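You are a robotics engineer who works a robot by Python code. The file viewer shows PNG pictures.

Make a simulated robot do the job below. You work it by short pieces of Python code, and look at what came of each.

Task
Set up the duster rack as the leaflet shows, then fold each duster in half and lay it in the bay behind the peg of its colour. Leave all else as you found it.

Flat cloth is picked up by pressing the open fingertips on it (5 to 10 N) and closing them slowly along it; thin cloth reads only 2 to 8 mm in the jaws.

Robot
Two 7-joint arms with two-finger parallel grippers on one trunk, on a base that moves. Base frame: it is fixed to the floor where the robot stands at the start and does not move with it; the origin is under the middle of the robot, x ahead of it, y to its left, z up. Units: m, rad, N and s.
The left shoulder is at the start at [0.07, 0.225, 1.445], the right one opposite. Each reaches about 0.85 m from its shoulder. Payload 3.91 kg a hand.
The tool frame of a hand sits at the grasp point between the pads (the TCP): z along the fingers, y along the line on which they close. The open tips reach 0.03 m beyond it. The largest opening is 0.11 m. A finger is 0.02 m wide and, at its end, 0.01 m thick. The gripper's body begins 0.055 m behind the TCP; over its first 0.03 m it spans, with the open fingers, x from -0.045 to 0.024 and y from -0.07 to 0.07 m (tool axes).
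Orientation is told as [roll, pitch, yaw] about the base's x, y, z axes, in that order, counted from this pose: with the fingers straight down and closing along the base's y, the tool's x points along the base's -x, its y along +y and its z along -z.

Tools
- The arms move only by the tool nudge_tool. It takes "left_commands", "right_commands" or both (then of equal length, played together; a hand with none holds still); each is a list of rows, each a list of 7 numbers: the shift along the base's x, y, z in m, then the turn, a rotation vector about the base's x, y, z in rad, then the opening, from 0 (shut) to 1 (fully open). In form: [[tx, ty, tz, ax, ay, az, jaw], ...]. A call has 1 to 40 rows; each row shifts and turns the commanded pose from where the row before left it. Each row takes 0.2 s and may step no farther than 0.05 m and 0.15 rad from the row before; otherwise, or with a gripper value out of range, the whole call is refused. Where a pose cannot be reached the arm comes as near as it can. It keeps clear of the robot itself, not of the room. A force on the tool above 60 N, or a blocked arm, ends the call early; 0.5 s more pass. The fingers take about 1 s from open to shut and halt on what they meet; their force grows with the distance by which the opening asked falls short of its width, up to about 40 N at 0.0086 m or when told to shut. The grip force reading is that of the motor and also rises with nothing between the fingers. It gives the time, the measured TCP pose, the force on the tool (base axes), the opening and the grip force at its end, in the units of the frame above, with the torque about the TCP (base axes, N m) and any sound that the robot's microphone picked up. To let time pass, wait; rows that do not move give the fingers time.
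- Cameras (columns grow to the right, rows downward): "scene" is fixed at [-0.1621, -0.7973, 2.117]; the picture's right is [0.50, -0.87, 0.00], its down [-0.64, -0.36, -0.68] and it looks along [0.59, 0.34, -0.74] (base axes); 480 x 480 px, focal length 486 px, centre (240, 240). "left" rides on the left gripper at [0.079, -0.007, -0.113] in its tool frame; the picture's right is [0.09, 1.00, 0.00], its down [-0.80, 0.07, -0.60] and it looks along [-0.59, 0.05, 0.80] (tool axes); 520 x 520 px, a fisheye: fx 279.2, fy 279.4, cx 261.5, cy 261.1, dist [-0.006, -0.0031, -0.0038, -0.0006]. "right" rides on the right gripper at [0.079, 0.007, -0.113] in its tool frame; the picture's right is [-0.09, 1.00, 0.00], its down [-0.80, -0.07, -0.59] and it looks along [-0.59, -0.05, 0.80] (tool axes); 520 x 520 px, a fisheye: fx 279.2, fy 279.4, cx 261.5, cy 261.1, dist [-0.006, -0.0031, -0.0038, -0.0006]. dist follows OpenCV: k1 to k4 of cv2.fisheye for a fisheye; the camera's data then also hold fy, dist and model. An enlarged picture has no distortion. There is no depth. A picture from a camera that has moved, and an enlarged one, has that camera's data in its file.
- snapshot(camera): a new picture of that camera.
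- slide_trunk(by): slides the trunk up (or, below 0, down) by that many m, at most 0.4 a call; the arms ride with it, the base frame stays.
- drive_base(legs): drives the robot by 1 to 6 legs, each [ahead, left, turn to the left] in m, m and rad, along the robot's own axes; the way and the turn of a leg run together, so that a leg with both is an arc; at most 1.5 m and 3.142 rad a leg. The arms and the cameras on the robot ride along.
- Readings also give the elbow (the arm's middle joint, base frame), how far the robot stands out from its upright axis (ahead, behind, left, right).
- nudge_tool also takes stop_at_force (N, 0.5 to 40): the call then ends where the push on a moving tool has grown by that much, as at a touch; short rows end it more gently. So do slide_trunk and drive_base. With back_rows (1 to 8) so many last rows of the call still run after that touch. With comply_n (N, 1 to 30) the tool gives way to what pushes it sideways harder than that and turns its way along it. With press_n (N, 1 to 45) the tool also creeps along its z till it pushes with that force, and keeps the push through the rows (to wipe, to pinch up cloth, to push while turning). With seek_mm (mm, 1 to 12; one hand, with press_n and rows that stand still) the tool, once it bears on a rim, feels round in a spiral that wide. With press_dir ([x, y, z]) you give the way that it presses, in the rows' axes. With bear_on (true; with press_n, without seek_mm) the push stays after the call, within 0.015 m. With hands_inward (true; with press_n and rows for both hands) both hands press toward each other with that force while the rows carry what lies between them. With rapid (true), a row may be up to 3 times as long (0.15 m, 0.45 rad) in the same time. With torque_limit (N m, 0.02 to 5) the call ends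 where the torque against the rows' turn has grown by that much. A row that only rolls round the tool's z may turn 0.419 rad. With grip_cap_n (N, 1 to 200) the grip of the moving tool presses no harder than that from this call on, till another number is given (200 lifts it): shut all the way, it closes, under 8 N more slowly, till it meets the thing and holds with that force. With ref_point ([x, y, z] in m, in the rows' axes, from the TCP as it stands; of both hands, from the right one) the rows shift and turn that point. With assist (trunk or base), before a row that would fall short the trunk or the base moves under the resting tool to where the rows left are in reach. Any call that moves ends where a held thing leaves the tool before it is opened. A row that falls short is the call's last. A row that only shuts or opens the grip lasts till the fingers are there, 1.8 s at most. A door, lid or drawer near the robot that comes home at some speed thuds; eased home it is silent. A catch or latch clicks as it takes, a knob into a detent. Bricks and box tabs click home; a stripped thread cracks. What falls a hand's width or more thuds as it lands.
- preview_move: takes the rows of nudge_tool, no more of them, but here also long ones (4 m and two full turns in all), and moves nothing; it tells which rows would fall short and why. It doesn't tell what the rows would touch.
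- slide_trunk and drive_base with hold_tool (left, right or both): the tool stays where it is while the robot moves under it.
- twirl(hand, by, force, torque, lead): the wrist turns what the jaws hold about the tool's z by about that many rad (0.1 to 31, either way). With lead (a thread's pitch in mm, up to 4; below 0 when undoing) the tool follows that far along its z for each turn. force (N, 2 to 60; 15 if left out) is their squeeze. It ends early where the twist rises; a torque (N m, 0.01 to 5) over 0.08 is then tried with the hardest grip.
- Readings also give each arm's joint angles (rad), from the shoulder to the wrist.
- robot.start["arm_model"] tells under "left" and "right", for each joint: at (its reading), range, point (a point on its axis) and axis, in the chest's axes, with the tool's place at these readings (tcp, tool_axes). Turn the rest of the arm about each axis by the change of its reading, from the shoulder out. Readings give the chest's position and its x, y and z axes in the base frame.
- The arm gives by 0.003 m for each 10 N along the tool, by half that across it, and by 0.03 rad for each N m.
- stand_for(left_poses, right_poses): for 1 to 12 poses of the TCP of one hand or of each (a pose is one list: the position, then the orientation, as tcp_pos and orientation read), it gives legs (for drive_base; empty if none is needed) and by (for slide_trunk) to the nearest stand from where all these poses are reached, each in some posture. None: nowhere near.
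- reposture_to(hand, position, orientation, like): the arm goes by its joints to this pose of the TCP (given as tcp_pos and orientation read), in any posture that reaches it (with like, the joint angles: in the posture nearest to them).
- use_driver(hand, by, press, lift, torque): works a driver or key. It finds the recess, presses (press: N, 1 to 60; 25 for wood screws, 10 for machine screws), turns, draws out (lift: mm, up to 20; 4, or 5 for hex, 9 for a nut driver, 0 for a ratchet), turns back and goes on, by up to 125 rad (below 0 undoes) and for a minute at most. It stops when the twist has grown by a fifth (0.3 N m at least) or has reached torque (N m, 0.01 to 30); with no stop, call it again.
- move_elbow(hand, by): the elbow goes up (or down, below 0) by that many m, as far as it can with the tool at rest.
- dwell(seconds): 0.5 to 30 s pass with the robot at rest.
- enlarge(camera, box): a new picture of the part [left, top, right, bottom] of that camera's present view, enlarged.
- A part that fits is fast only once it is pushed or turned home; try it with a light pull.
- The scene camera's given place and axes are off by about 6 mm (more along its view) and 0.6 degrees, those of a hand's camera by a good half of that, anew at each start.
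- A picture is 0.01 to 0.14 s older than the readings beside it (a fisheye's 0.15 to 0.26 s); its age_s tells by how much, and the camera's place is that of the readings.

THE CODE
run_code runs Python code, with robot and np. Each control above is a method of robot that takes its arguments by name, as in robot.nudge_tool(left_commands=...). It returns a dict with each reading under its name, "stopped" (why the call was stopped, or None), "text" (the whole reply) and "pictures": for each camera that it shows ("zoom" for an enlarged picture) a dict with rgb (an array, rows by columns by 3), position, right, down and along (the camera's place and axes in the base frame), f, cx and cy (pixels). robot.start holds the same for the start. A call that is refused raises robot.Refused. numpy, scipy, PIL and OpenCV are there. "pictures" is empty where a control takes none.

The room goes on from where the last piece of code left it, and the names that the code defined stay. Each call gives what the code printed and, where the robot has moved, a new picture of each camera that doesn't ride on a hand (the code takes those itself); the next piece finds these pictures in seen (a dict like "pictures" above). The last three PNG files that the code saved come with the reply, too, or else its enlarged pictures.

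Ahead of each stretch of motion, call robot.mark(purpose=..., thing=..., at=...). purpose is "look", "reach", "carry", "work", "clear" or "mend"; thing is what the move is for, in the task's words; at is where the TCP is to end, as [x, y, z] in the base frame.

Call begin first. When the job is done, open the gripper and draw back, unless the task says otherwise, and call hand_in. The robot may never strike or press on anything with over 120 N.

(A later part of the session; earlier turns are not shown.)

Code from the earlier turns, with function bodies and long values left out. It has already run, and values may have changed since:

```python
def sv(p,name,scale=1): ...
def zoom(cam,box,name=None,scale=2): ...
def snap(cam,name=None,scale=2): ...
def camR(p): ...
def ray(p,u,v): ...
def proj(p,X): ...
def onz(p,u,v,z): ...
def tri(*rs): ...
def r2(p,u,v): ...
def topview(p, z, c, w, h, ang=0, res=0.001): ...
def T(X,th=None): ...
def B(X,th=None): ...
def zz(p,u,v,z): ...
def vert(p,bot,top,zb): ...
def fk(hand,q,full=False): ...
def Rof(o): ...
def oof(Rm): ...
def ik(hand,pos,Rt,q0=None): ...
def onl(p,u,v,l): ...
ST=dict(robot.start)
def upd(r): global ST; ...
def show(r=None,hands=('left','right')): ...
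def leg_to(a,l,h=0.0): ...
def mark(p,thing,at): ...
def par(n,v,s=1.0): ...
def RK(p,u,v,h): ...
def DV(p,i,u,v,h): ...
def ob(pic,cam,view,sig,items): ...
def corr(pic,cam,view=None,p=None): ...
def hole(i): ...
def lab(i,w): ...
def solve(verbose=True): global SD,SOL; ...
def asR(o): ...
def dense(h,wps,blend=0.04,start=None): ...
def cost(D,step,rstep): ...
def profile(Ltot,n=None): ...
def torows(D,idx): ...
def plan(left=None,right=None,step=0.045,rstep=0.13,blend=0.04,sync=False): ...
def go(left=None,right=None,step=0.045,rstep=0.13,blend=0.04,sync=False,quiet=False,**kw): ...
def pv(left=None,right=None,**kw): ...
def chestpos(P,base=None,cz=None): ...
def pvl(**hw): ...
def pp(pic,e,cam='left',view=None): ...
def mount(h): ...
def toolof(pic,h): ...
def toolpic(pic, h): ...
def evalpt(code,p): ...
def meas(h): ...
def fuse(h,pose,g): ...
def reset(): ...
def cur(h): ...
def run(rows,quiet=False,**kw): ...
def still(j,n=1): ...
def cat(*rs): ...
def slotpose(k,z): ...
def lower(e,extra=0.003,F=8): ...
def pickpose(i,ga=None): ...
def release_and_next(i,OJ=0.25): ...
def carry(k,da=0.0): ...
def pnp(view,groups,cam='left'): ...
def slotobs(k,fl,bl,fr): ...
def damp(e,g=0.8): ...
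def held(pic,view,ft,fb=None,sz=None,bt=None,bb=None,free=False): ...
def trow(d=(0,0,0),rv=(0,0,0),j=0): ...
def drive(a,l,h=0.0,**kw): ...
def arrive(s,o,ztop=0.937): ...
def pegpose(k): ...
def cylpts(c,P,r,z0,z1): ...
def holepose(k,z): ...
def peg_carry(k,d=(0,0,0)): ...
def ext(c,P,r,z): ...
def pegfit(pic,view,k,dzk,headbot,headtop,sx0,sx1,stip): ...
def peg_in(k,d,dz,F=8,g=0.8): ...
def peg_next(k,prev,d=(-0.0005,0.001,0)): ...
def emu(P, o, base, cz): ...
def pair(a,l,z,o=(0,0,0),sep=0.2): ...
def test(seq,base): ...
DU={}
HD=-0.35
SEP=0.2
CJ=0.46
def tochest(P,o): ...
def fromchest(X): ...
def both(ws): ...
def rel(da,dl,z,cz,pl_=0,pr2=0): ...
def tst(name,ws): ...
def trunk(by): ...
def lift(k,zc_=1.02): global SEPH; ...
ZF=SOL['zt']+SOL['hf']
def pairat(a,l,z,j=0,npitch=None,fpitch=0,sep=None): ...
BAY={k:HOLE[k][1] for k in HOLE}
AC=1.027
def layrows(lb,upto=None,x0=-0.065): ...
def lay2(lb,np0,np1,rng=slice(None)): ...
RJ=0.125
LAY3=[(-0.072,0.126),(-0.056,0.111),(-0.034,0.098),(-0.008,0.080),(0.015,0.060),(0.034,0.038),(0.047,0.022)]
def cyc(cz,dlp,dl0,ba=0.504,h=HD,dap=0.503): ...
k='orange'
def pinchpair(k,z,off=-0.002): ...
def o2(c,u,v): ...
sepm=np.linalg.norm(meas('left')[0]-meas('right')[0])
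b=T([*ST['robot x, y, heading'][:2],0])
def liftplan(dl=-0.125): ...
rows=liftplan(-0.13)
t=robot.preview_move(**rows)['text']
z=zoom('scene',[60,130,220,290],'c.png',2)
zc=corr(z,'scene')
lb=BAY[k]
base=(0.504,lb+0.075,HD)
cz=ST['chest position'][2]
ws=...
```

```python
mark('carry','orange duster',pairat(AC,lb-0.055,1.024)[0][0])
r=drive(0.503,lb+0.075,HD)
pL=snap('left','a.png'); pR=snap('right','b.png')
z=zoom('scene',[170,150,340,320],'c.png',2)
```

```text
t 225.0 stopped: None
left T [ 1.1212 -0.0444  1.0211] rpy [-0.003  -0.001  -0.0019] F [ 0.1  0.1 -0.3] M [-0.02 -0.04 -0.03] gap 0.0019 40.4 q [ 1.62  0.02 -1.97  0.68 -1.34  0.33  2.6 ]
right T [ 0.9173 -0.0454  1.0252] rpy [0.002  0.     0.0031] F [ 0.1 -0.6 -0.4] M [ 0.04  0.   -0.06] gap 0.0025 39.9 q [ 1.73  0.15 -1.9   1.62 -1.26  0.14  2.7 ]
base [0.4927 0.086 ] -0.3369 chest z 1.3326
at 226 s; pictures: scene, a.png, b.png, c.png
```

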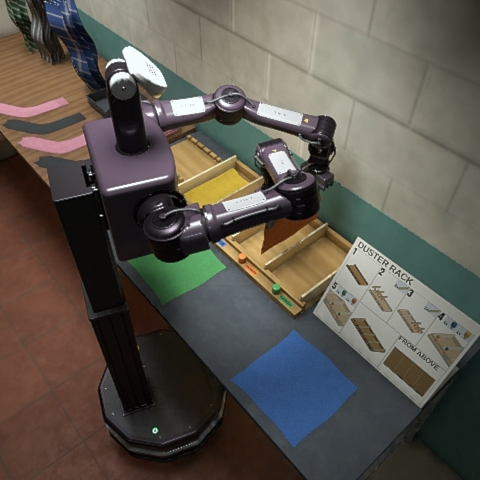

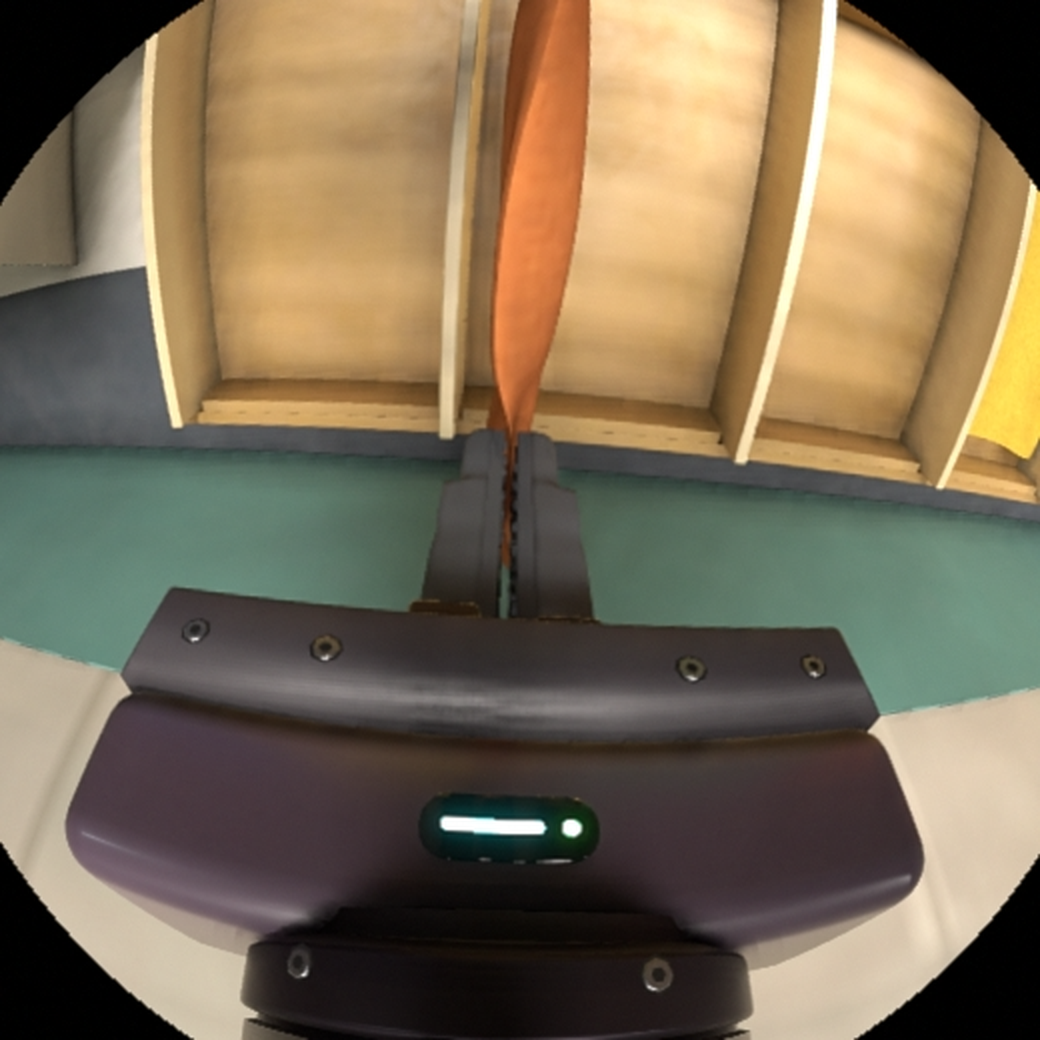

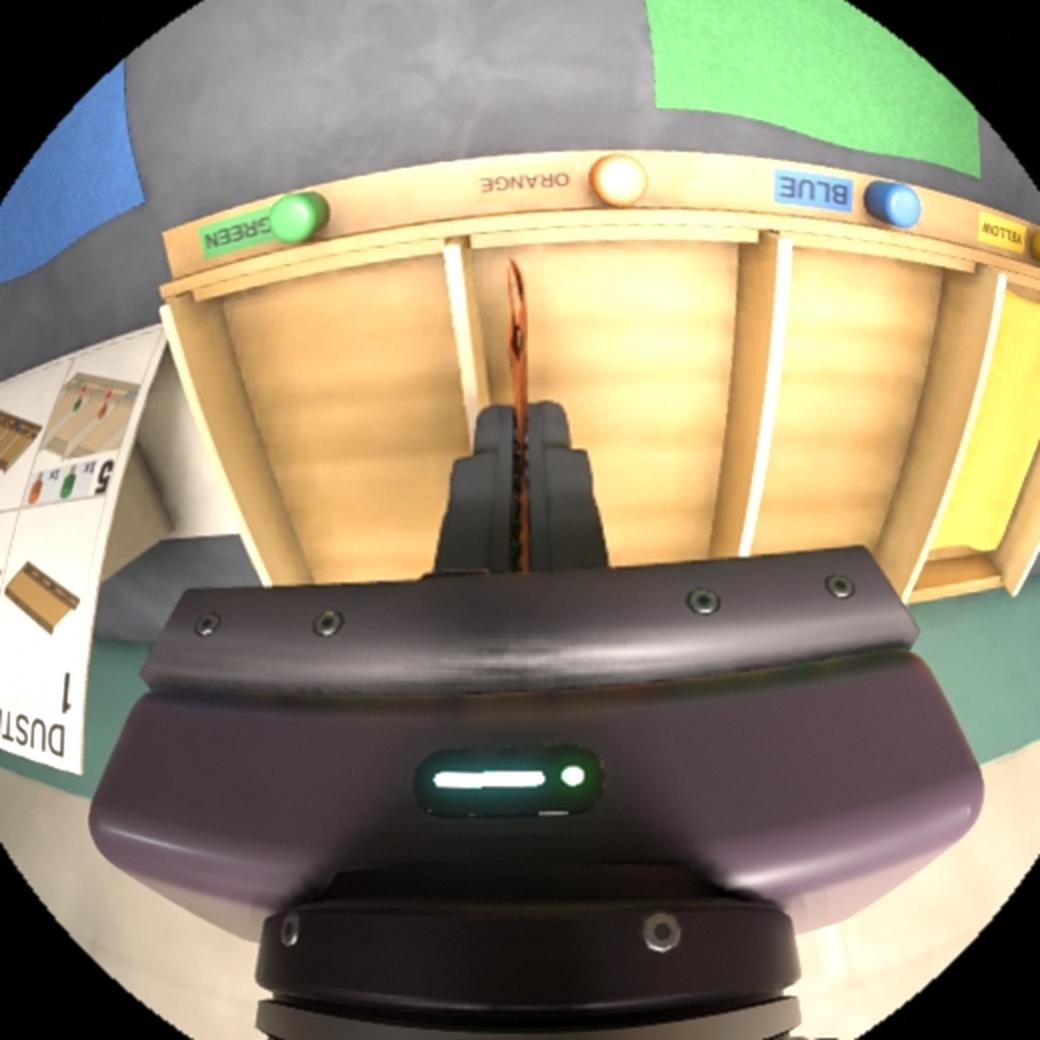

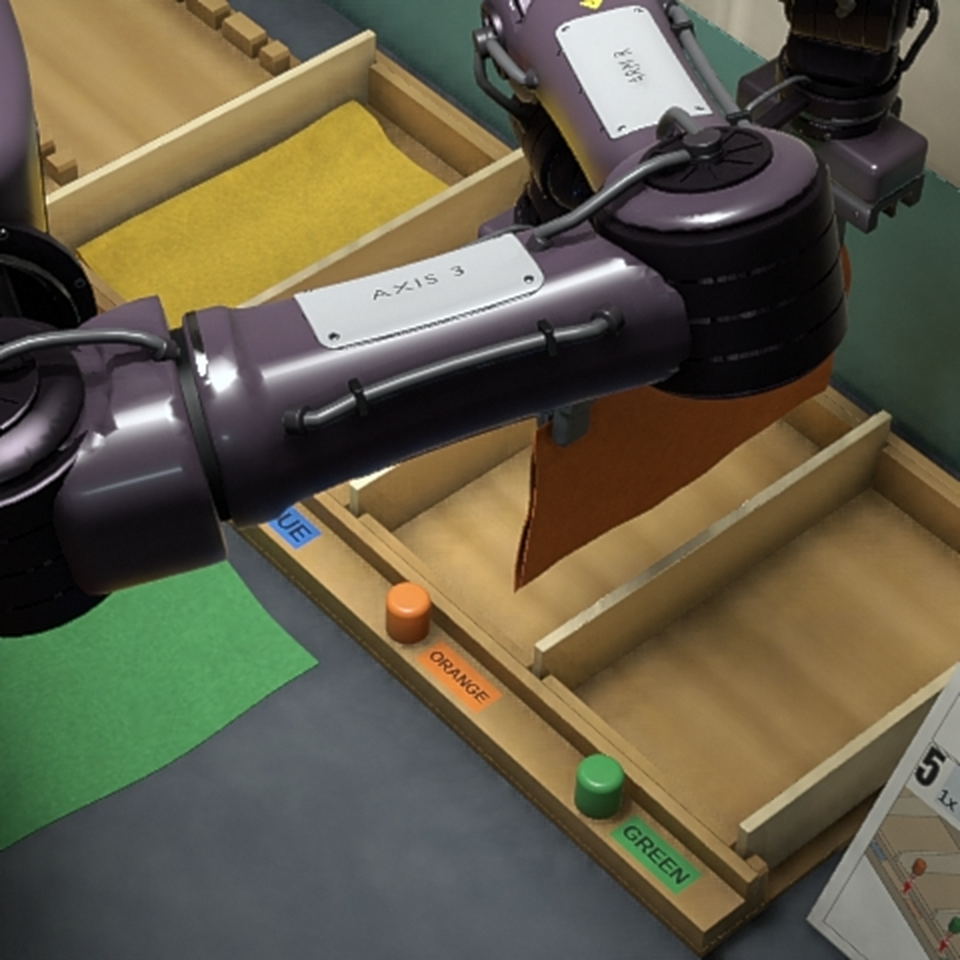

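```python
AC=1.028
def layrows(lb):
    r1=plan(**both([pairat(AC,lb-0.060,0.985),pairat(AC,lb-0.071,ZF+0.03+0.128)]),step=0.018,sync=True,blend=0.02)
    return r1
r1=layrows(lb); t=robot.preview_move(**r1)['text']; assert 'every row' in t,t
mark('carry','orange duster',pairat(AC,lb+0.049,ZF+0.03+0.024)[0][0])
run(r1)
LAY4=[(-0.056,0.113),(-0.034,0.099),(-0.008,0.081),(0.015,0.061),(0.034,0.040),(0.047,0.024)]
r2_=plan(**both([pairat(AC,lb+x,ZF+0.03+hh) for x,hh in LAY4]),step=0.012,sync=True,blend=0.01)
t=robot.preview_move(**r2_)['text']; print(len(r2_['left_commands']),t); assert 'every row' in t,t
run(r2_)
pL=snap('left','a.png'); pR=snap('right','b.png')
z=zoom('scene',[200,170,340,310],'c.png',2)
```

```text
left meas-cmd mm [-0.5 -0.7  2.5] mrad [-1. -1. -2.]
right meas-cmd mm [0.9 1.  1.3] mrad [2. 0. 3.]
t 227.9 stopped: None
left T [ 1.129  -0.0629  0.9614] rpy [-0.001  -0.001  -0.0019] F [0.4 0.4 0.6] M [-0.03 -0.01 -0.01] gap 0.0019 40.1 q [ 1.46 -0.23 -2.35  0.3  -1.16  0.66  2.62]
right T [ 0.9274 -0.0612  0.9602] rpy [0.002  0.     0.0031] F [ 0.7  0.1 -0.3] M [-0.    0.01 -0.02] gap 0.0025 40.2 q [ 1.61  0.13 -1.99  1.51 -1.16  0.06  2.61]
base [0.4927 0.086 ] -0.3369 chest z 1.3349
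  > left joints allow a turn about the tool's z of: [5.934, -0.349]
  > right joints allow a turn about the tool's z of: [0.524, -5.934]
16 every row is in reach
left meas-cmd mm [ 0.7 -0.4  0.7] mrad [-3. -1. -2.]
right meas-cmd mm [ 1.3 -0.4 -1.4] mrad [3. 0. 5.]
t 232.7 stopped: None
left T [1.1302 0.0554 0.8556] rpy [-0.003  -0.001  -0.0019] F [-0.6  0.7  0.2] M [-0.03 -0.   -0.04] gap 0.0019 40.4 q [ 1.33  0.18 -2.04  0.66 -1.05  0.24  2.5 ]
right T [0.9278 0.0554 0.8535] rpy [0.003  0.     0.0051] F [-0.2 -0.5  0. ] M [ 0.   -0.01 -0.06] gap 0.0025 39.8 q [ 1.27 -0.24 -1.97  1.02 -1.14 -0.09  2.53]
base [0.4927 0.0859] -0.3369 chest z 1.3342
  > left joints allow a turn about the tool's z of: [5.934, -2.618]
  > right joints allow a turn about the tool's z of: [1.047, -1.571]
at 233 s; pictures: scene, a.png, b.png, c.png
```

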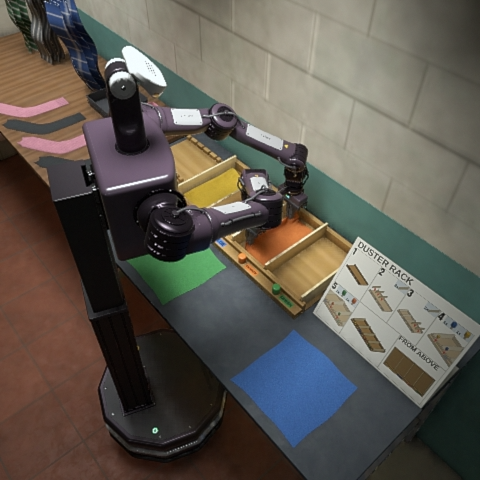

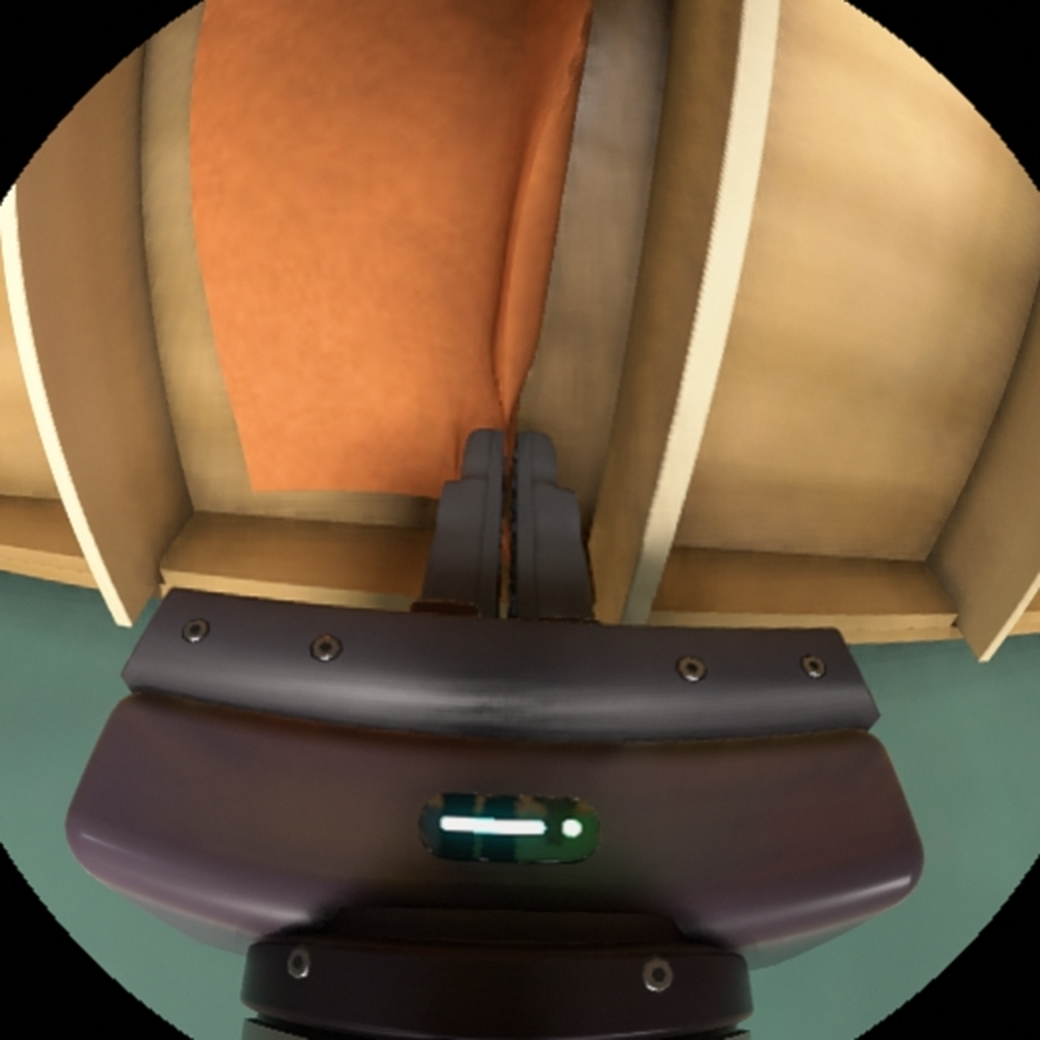

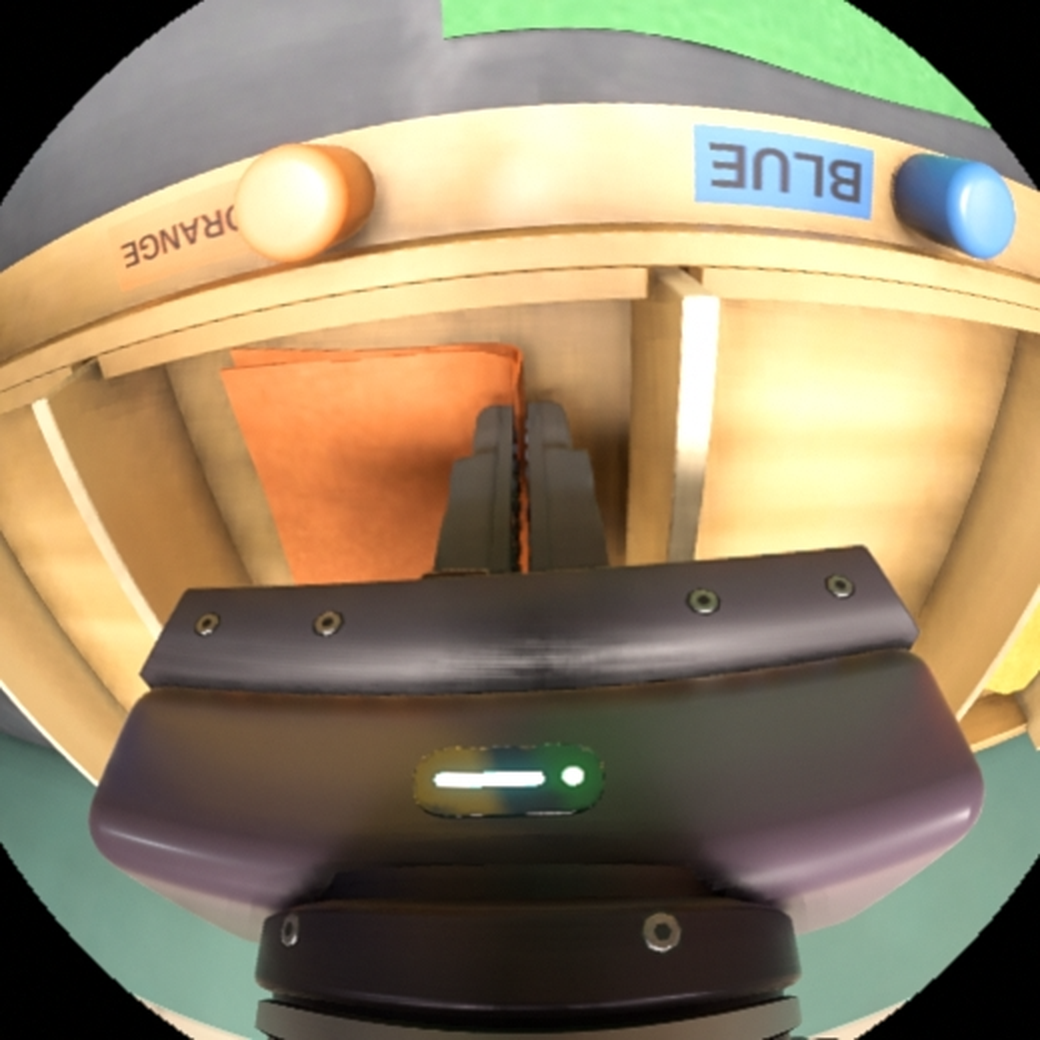

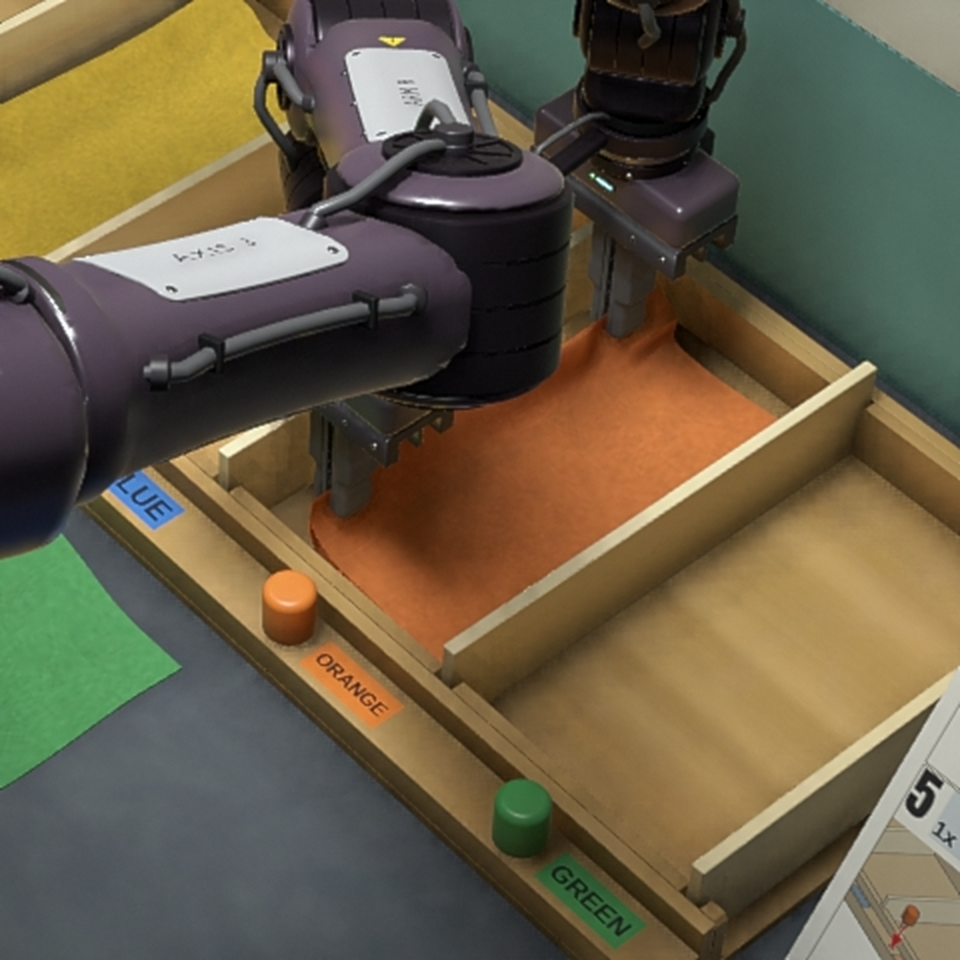

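```python
cL=corr(pL,'left'); cR=corr(pR,'right')
for c_,uv in [(cL,(252,490)),(cL,(191,150)),(cR,(221,369)),(cR,(231,351))]:
    print(T(onz(c_,uv[0]/2,uv[1]/2,ZF+0.002))-[0,lb,0])
print('left divider foot',T(onz(cL,655/2,200/2,ZF))-[0,lb,0],T(onz(cR,630/2,400/2,ZF))-[0,lb,0])
```

```text
[ 1.163  -0.0521  0.8029]
[ 1.0354 -0.0617  0.8029]
[ 0.8997 -0.0557  0.8029]
[ 0.8941 -0.0496  0.8029]
left divider foot [1.0512 0.0824 0.8009] [0.9277 0.0814 0.8009]
at 233 s; pictures: none, as the robot has not moved
```

```python
def release(lb,nextk,xe=0.051):
    b=T([*ST['robot x, y, heading'][:2],0])
    A=plan(**both([pairat(AC,lb+xe,ZF+0.03+0.024)]),step=0.004,sync=True)
    O={'left_commands':still(RJ,3),'right_commands':still(RJ,3)}
    rows={h:A[h]+O[h] for h in A}
    t=robot.preview_move(**rows)['text']; assert 'every row' in t,t
    run(rows)
    if nextk:
        yw=DU[nextk][2]; d=np.array([np.cos(yw),np.sin(yw),0])*SEP/2; c=np.array([b[0]+0.503,b[1]-0.058,0.935])
        end=((c+d,[0,0,yw],CJ),(c-d,[0,0,yw],CJ))
    else:
        end=pairat(b[0]+0.48,b[1]-0.058,0.97,j=CJ)
    rows=plan(**both([pairat(AC,lb+xe,ZF+0.03+0.07,j=RJ),end]),step=0.02,sync=True,blend=0.015)
    t=robot.preview_move(**rows)['text']; assert 'every row' in t,t
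    mark('clear',k+' duster',end[0][0])
    run(rows)
mark('carry','orange duster',pairat(AC,lb+0.051,ZF+0.03+0.024)[0][0])
release(lb,'green')
pL=snap('left','a.png'); pR=snap('right','b.png')
z=zoom('scene',[200,170,340,310],'c.png',2)
```

```text
left meas-cmd mm [-0.8 -0.1 -0. ] mrad [-5.  3. -1.]
right meas-cmd mm [ 1.8 -0.1 -0.6] mrad [ 0. -0. -4.]
t 234.3 stopped: None
left T [1.1287 0.0598 0.8549] rpy [-0.005   0.003  -0.0009] F [-0.6 -0.   0.5] M [ 0.04 -0.01  0.01] gap 0.0143 0.0 q [ 1.33  0.2  -2.04  0.68 -1.04  0.23  2.5 ]
right T [0.9283 0.0597 0.8543] rpy [ 0.      0.     -0.0039] F [ 0.3 -0.8  0.1] M [-0.04 -0.   -0.02] gap 0.0133 0.1 q [ 1.23 -0.24 -1.91  1.   -1.18 -0.14  2.5 ]
base [0.4927 0.0859] -0.3349 chest z 1.3339
  > left joints allow a turn about the tool's z of: [5.934, -2.618]
  > right joints allow a turn about the tool's z of: [1.047, -1.745]
left meas-cmd mm [-1.4  0.2  0.4] mrad [-1.  1.  6.]
right meas-cmd mm [-1.7 -0.4  0.9] mrad [-1.  0. -1.]
t 236.5 stopped: None
left T [1.0942 0.0236 0.9354] rpy [-0.001   0.001  -0.0389] F [0.8 0.3 0.3] M [-0.    0.01  0.01] gap 0.0508 0.0 q [ 1.5   0.29 -1.96  1.04 -1.18  0.14  2.66]
right T [0.8942 0.0321 0.9359] rpy [-0.001   0.     -0.0459] F [-0.4 -0.4  0. ] M [0.01 0.   0.03] gap 0.051 0.0 q [ 1.35 -0.03 -1.76  1.42 -1.35 -0.2   2.73]
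base [0.4927 0.086 ] -0.3349 chest z 1.3346
  > left joints allow a turn about the tool's z of: [5.934, -0.524]
  > right joints allow a turn about the tool's z of: [0.349, -4.014]
at 237 s; pictures: scene, a.png, b.png, c.png
```

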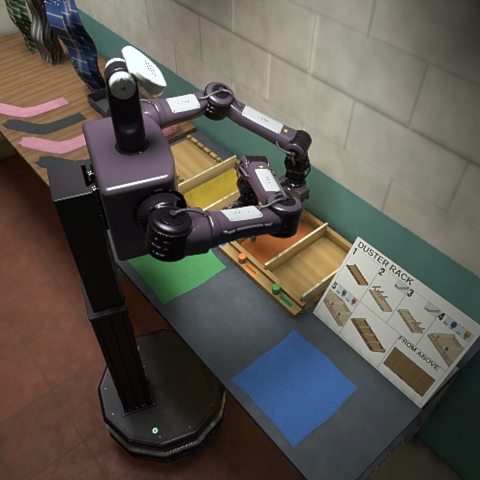

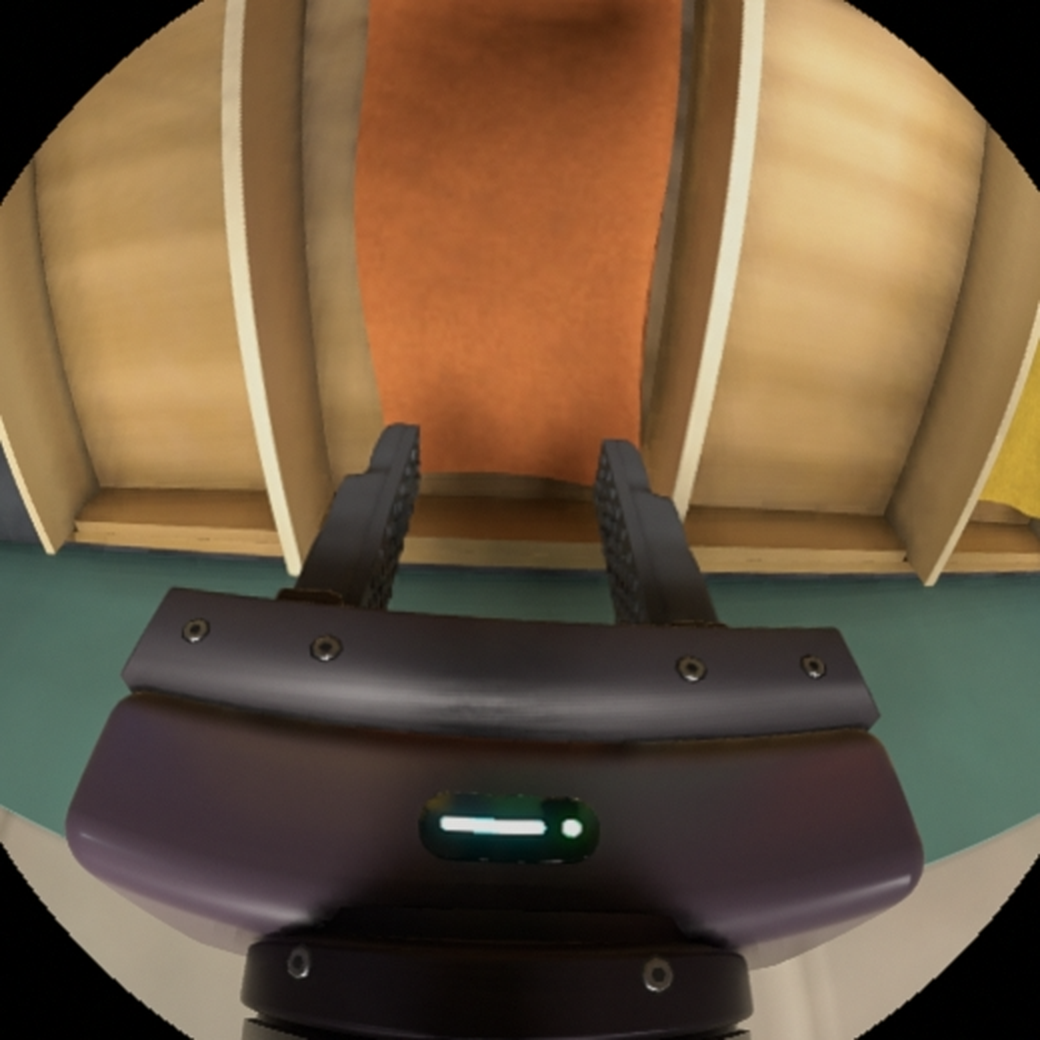

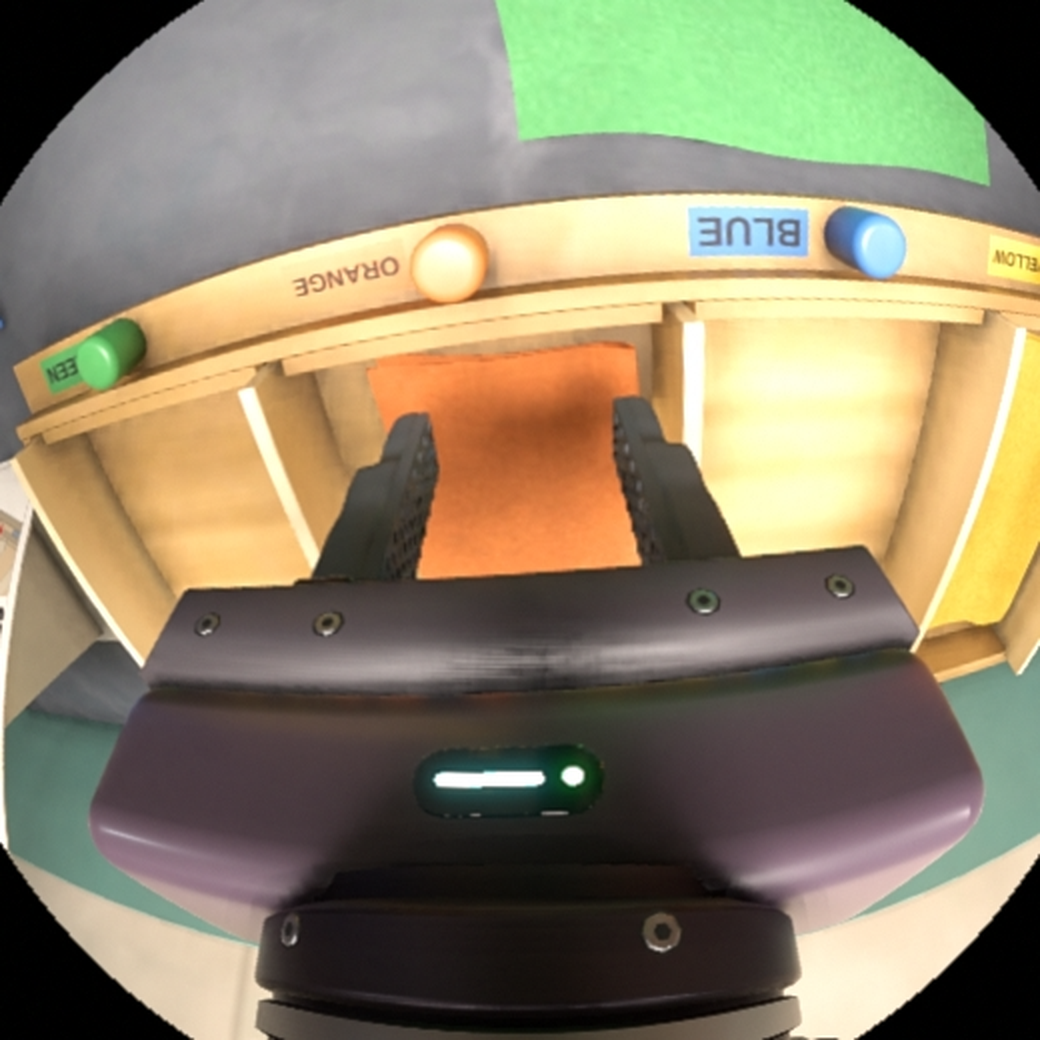

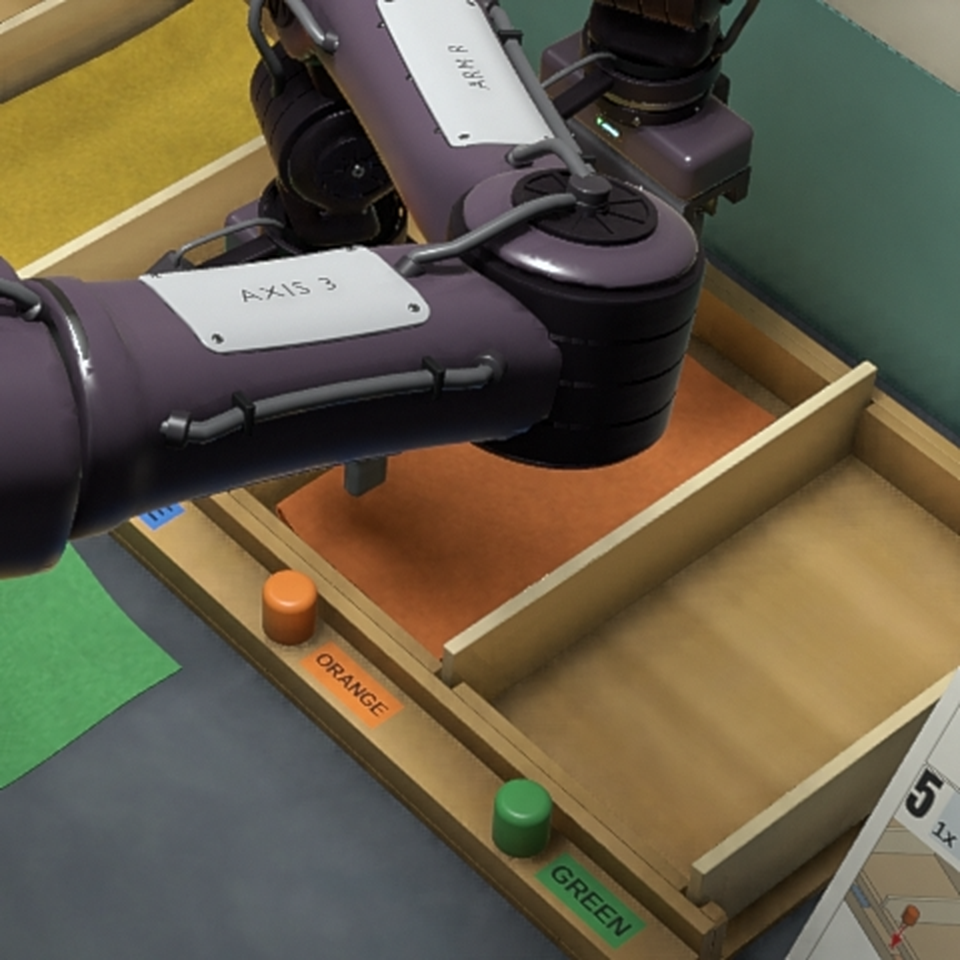

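```python
k='green'
pl,pr=pinchpair(k,0.827,-0.004)
mark('reach','green duster',pl[0])
r=drive(DU[k][0]-0.498,DU[k][1]+0.054,HD)
pL=snap('left','a.png'); pR=snap('right','b.png')
z=zoom('scene',[160,140,340,320],'c.png',2)
```

```text
t 239.3 stopped: None
left T [0.7841 0.1572 0.9352] rpy [ 0.     -0.002  -0.0559] F [0.7 0.1 0.8] M [ 0.03 -0.01  0.04] gap 0.0508 0.1 q [ 1.5   0.29 -1.96  1.04 -1.18  0.14  2.66]
right T [0.5847 0.1688 0.9355] rpy [-0.001  -0.002  -0.0609] F [0.1 0.4 0.5] M [-0.01  0.02  0.02] gap 0.051 0.1 q [ 1.35 -0.03 -1.76  1.42 -1.35 -0.2   2.73]
base [0.1863 0.2319] -0.3539 chest z 1.3328
at 239 s; pictures: scene, a.png, b.png, c.png
```

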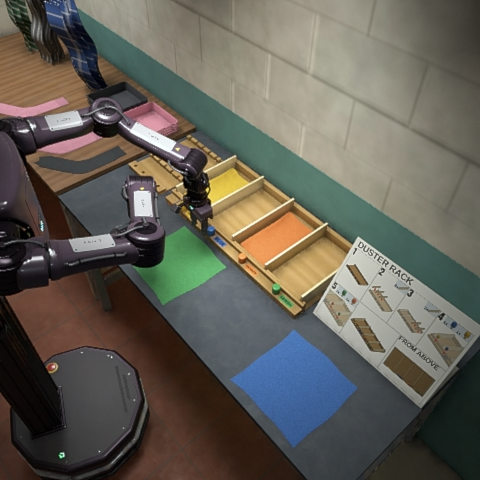

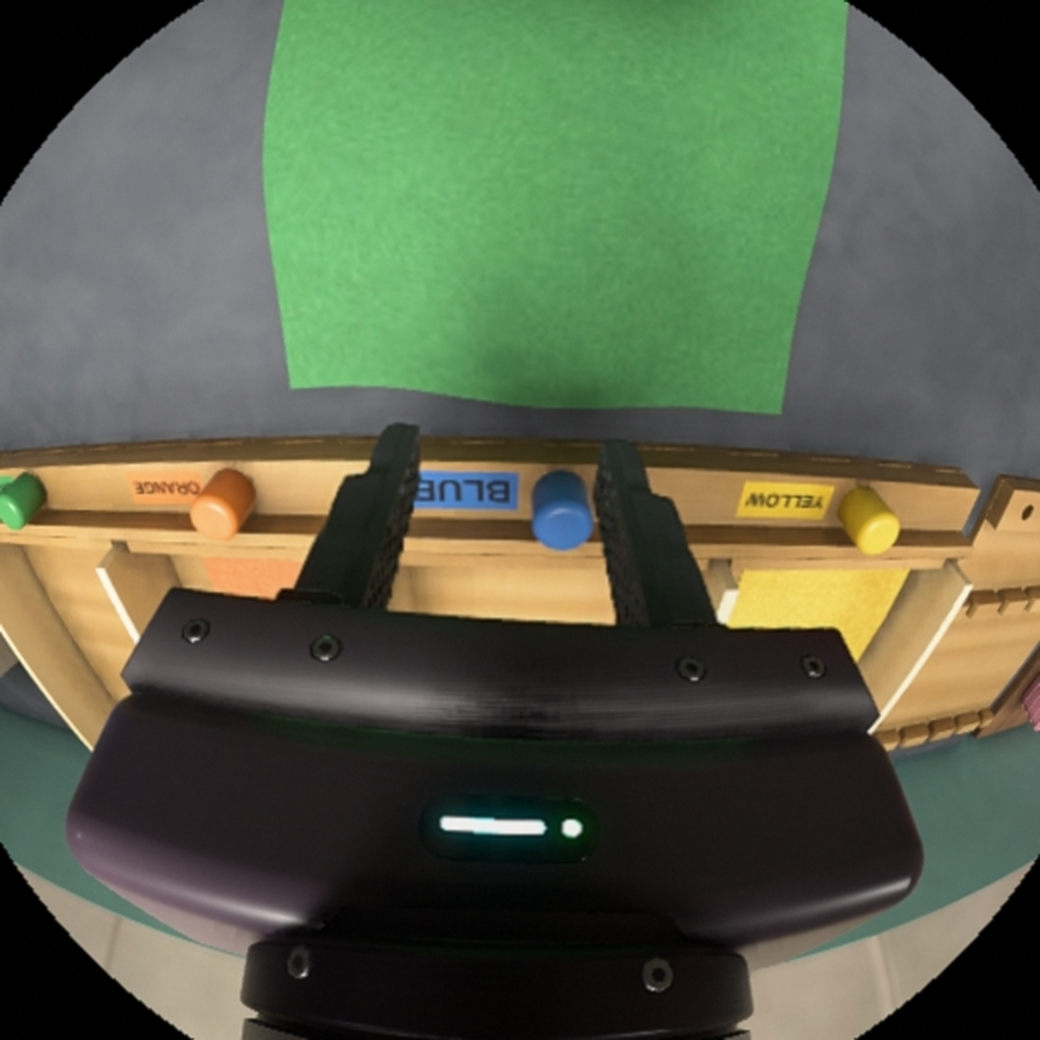

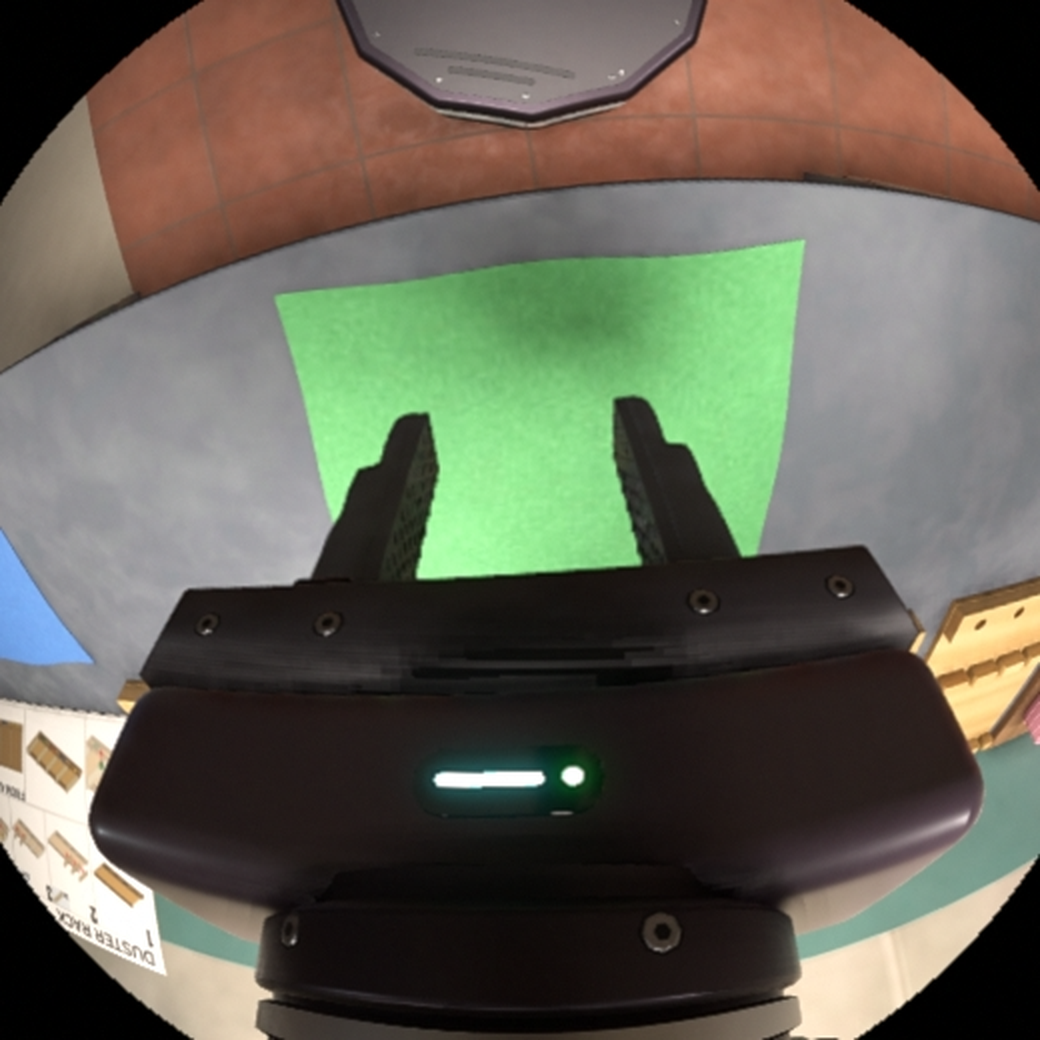

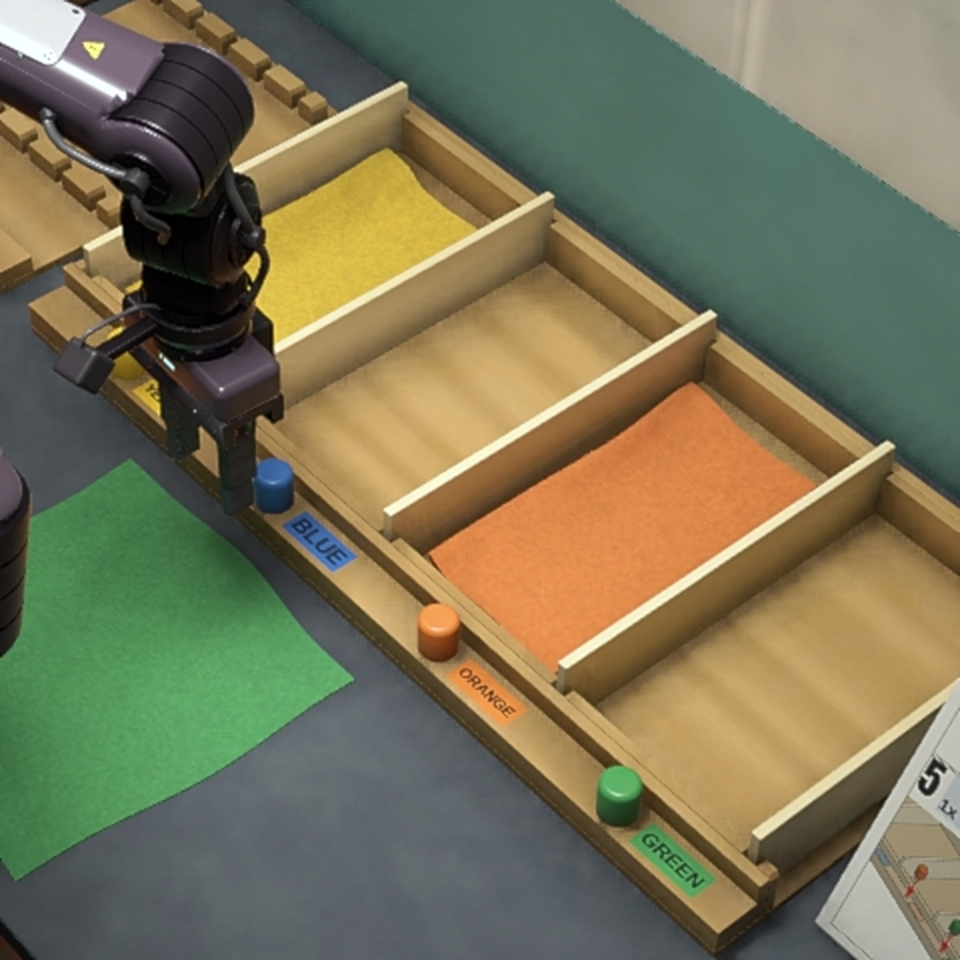

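```python
def corners(pL,pR,uL,uR):
    cL=corr(pL,'left'); cR=corr(pR,'right')
    C=np.array([T(onz(cL,u/2,v/2,0.7935)) for u,v in uL]+[T(onz(cR,u/2,v/2,0.7935)) for u,v in uR]); print(C)
    d=C[:2].mean(0)-C[2:].mean(0); c=C.mean(0); print('centre',c,'yaw',np.arctan2(d[1],d[0]),np.linalg.norm(d),'was',DU[k])
    return c[0],c[1],float(np.arctan2(d[1],d[0]))
g=corners(pL,pR,[(290,389),(781,414)],[(275,295),(805,239)])
DU[k]=tuple((np.array(g)*0.7+np.array(DU[k])*0.3).tolist())
pl,pr=pinchpair(k,0.826,-0.004); print(pl,pr)
print(pvl(left=[(pl[0],pl[1]),(pl[0]-[0,0,0.015],pl[1])],right=[(pr[0],pr[1]),(pr[0]-[0,0,0.015],pr[1])]))
```

```text
[[0.8067 0.0391 0.7935]
 [0.8124 0.2991 0.7935]
 [0.5455 0.053  0.7935]
 [0.5521 0.3105 0.7935]]
centre [0.6792 0.1754 0.7935] yaw -0.048607635491617056 0.2610564205099869 was (np.float64(0.6801240121806458), np.float64(0.17562514769937956), np.float64(-0.04537582011318749))
(array([0.7792, 0.1667, 0.826 ]), [0, 0, -0.047638090878088186]) (array([0.5794, 0.1763, 0.826 ]), [0, 0, -0.047638090878088186])
every row is in reach
at 239 s; pictures: scene
```

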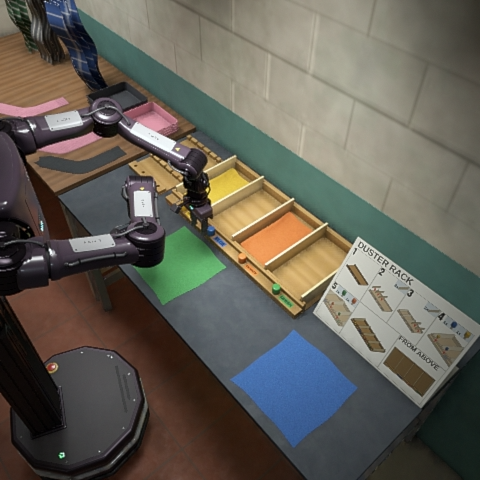

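```python
def pinch(k):
    pl,pr=pinchpair(k,0.826,-0.004)
    mark('reach',k+' duster',pl[0]-[0,0,0.004])
    go(left=[(pl[0],pl[1],CJ)],right=[(pr[0],pr[1],CJ)],sync=True,step=0.035)
    r=run({'left_commands':still(CJ,5),'right_commands':still(CJ,5)},press_n=7)
    if 'out of reach' not in r['text'] and min(T(r['left_ft_force'])[2],T(r['right_ft_force'])[2])>4:
        cl=[[0,0,0,0,0,0,float(j)] for j in np.linspace(CJ,0,11)[1:]]+still(0,3)
        r=run({'left_commands':cl,'right_commands':cl},press_n=7)
pinch(k)
pL=snap('left','a.png'); pR=snap('right','b.png')
```

```text
left meas-cmd mm [-1.5  0.2  0.7] mrad [-2.  4.  4.]
right meas-cmd mm [-1.  -2.3 -1.1] mrad [-2. -1. -4.]
t 240.7 stopped: None
left T [0.7777 0.167  0.8267] rpy [-0.002   0.004  -0.0439] F [ 0.5  0.2 -0.2] M [ 0.   -0.01  0.01] gap 0.0508 0.1 q [ 1.28  0.19 -2.    0.77 -1.02  0.12  2.56]
right T [0.5784 0.1739 0.8249] rpy [-0.002  -0.001  -0.0519] F [-0.  -0.9  0.1] M [-0.04 -0.03 -0.01] gap 0.051 0.1 q [ 1.17 -0.12 -1.93  1.17 -1.13 -0.26  2.57]
base [0.1864 0.2318] -0.3539 chest z 1.3331
  > left joints allow a turn about the tool's z of: [5.934, -2.793]
  > right joints allow a turn about the tool's z of: [1.222, -2.443]
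left meas-cmd mm [-0.5  0.2 -4.7] mrad [-1.  1.  1.]
right meas-cmd mm [ 0.1 -0.6 -5.3] mrad [-3.  0. -4.]
t 242.0 stopped: None
left T [0.7783 0.167  0.8215] rpy [-0.002   0.002  -0.0459] F [0.1 0.1 7.4] M [-0.   -0.02  0.01] gap 0.0508 0.1 q [ 1.26  0.17 -2.01  0.73 -1.01  0.13  2.54]
right T [0.5793 0.1751 0.8204] rpy [-0.004  -0.     -0.0529] F [ 0.5 -1.3  7.9] M [-0.    0.03  0.05] gap 0.051 0.0 q [ 1.16 -0.12 -1.93  1.14 -1.12 -0.26  2.56]
base [0.1864 0.2318] -0.3539 chest z 1.3354
  > left joints allow a turn about the tool's z of: [5.934, -2.793]
  > right joints allow a turn about the tool's z of: [1.396, -2.269]
left meas-cmd mm [0.3 0.3 0. ] mrad [ 5. -2.  1.]
right meas-cmd mm [-0.5  2.5  0.6] mrad [ 5. -0.  1.]
t 247.2 stopped: None
left T [0.7786 0.1673 0.8215] rpy [ 0.003   0.     -0.0449] F [0.3 2.3 7.1] M [ 0.04 -0.02  0.  ] gap 0.0025 39.8 q [ 1.26  0.17 -2.    0.72 -1.02  0.13  2.55]
right T [0.5788 0.1776 0.821 ] rpy [ 0.001   0.     -0.0519] F [-0.3  0.5  6. ] M [-0.01  0.04  0.01] gap 0.0024 40.2 q [ 1.16 -0.12 -1.93  1.14 -1.12 -0.26  2.55]
base [0.1864 0.2318] -0.3539 chest z 1.3342
  > left joints allow a turn about the tool's z of: [5.934, -2.793]
  > right joints allow a turn about the tool's z of: [1.396, -2.269]
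at 247 s; pictures: scene, a.png, b.png
```

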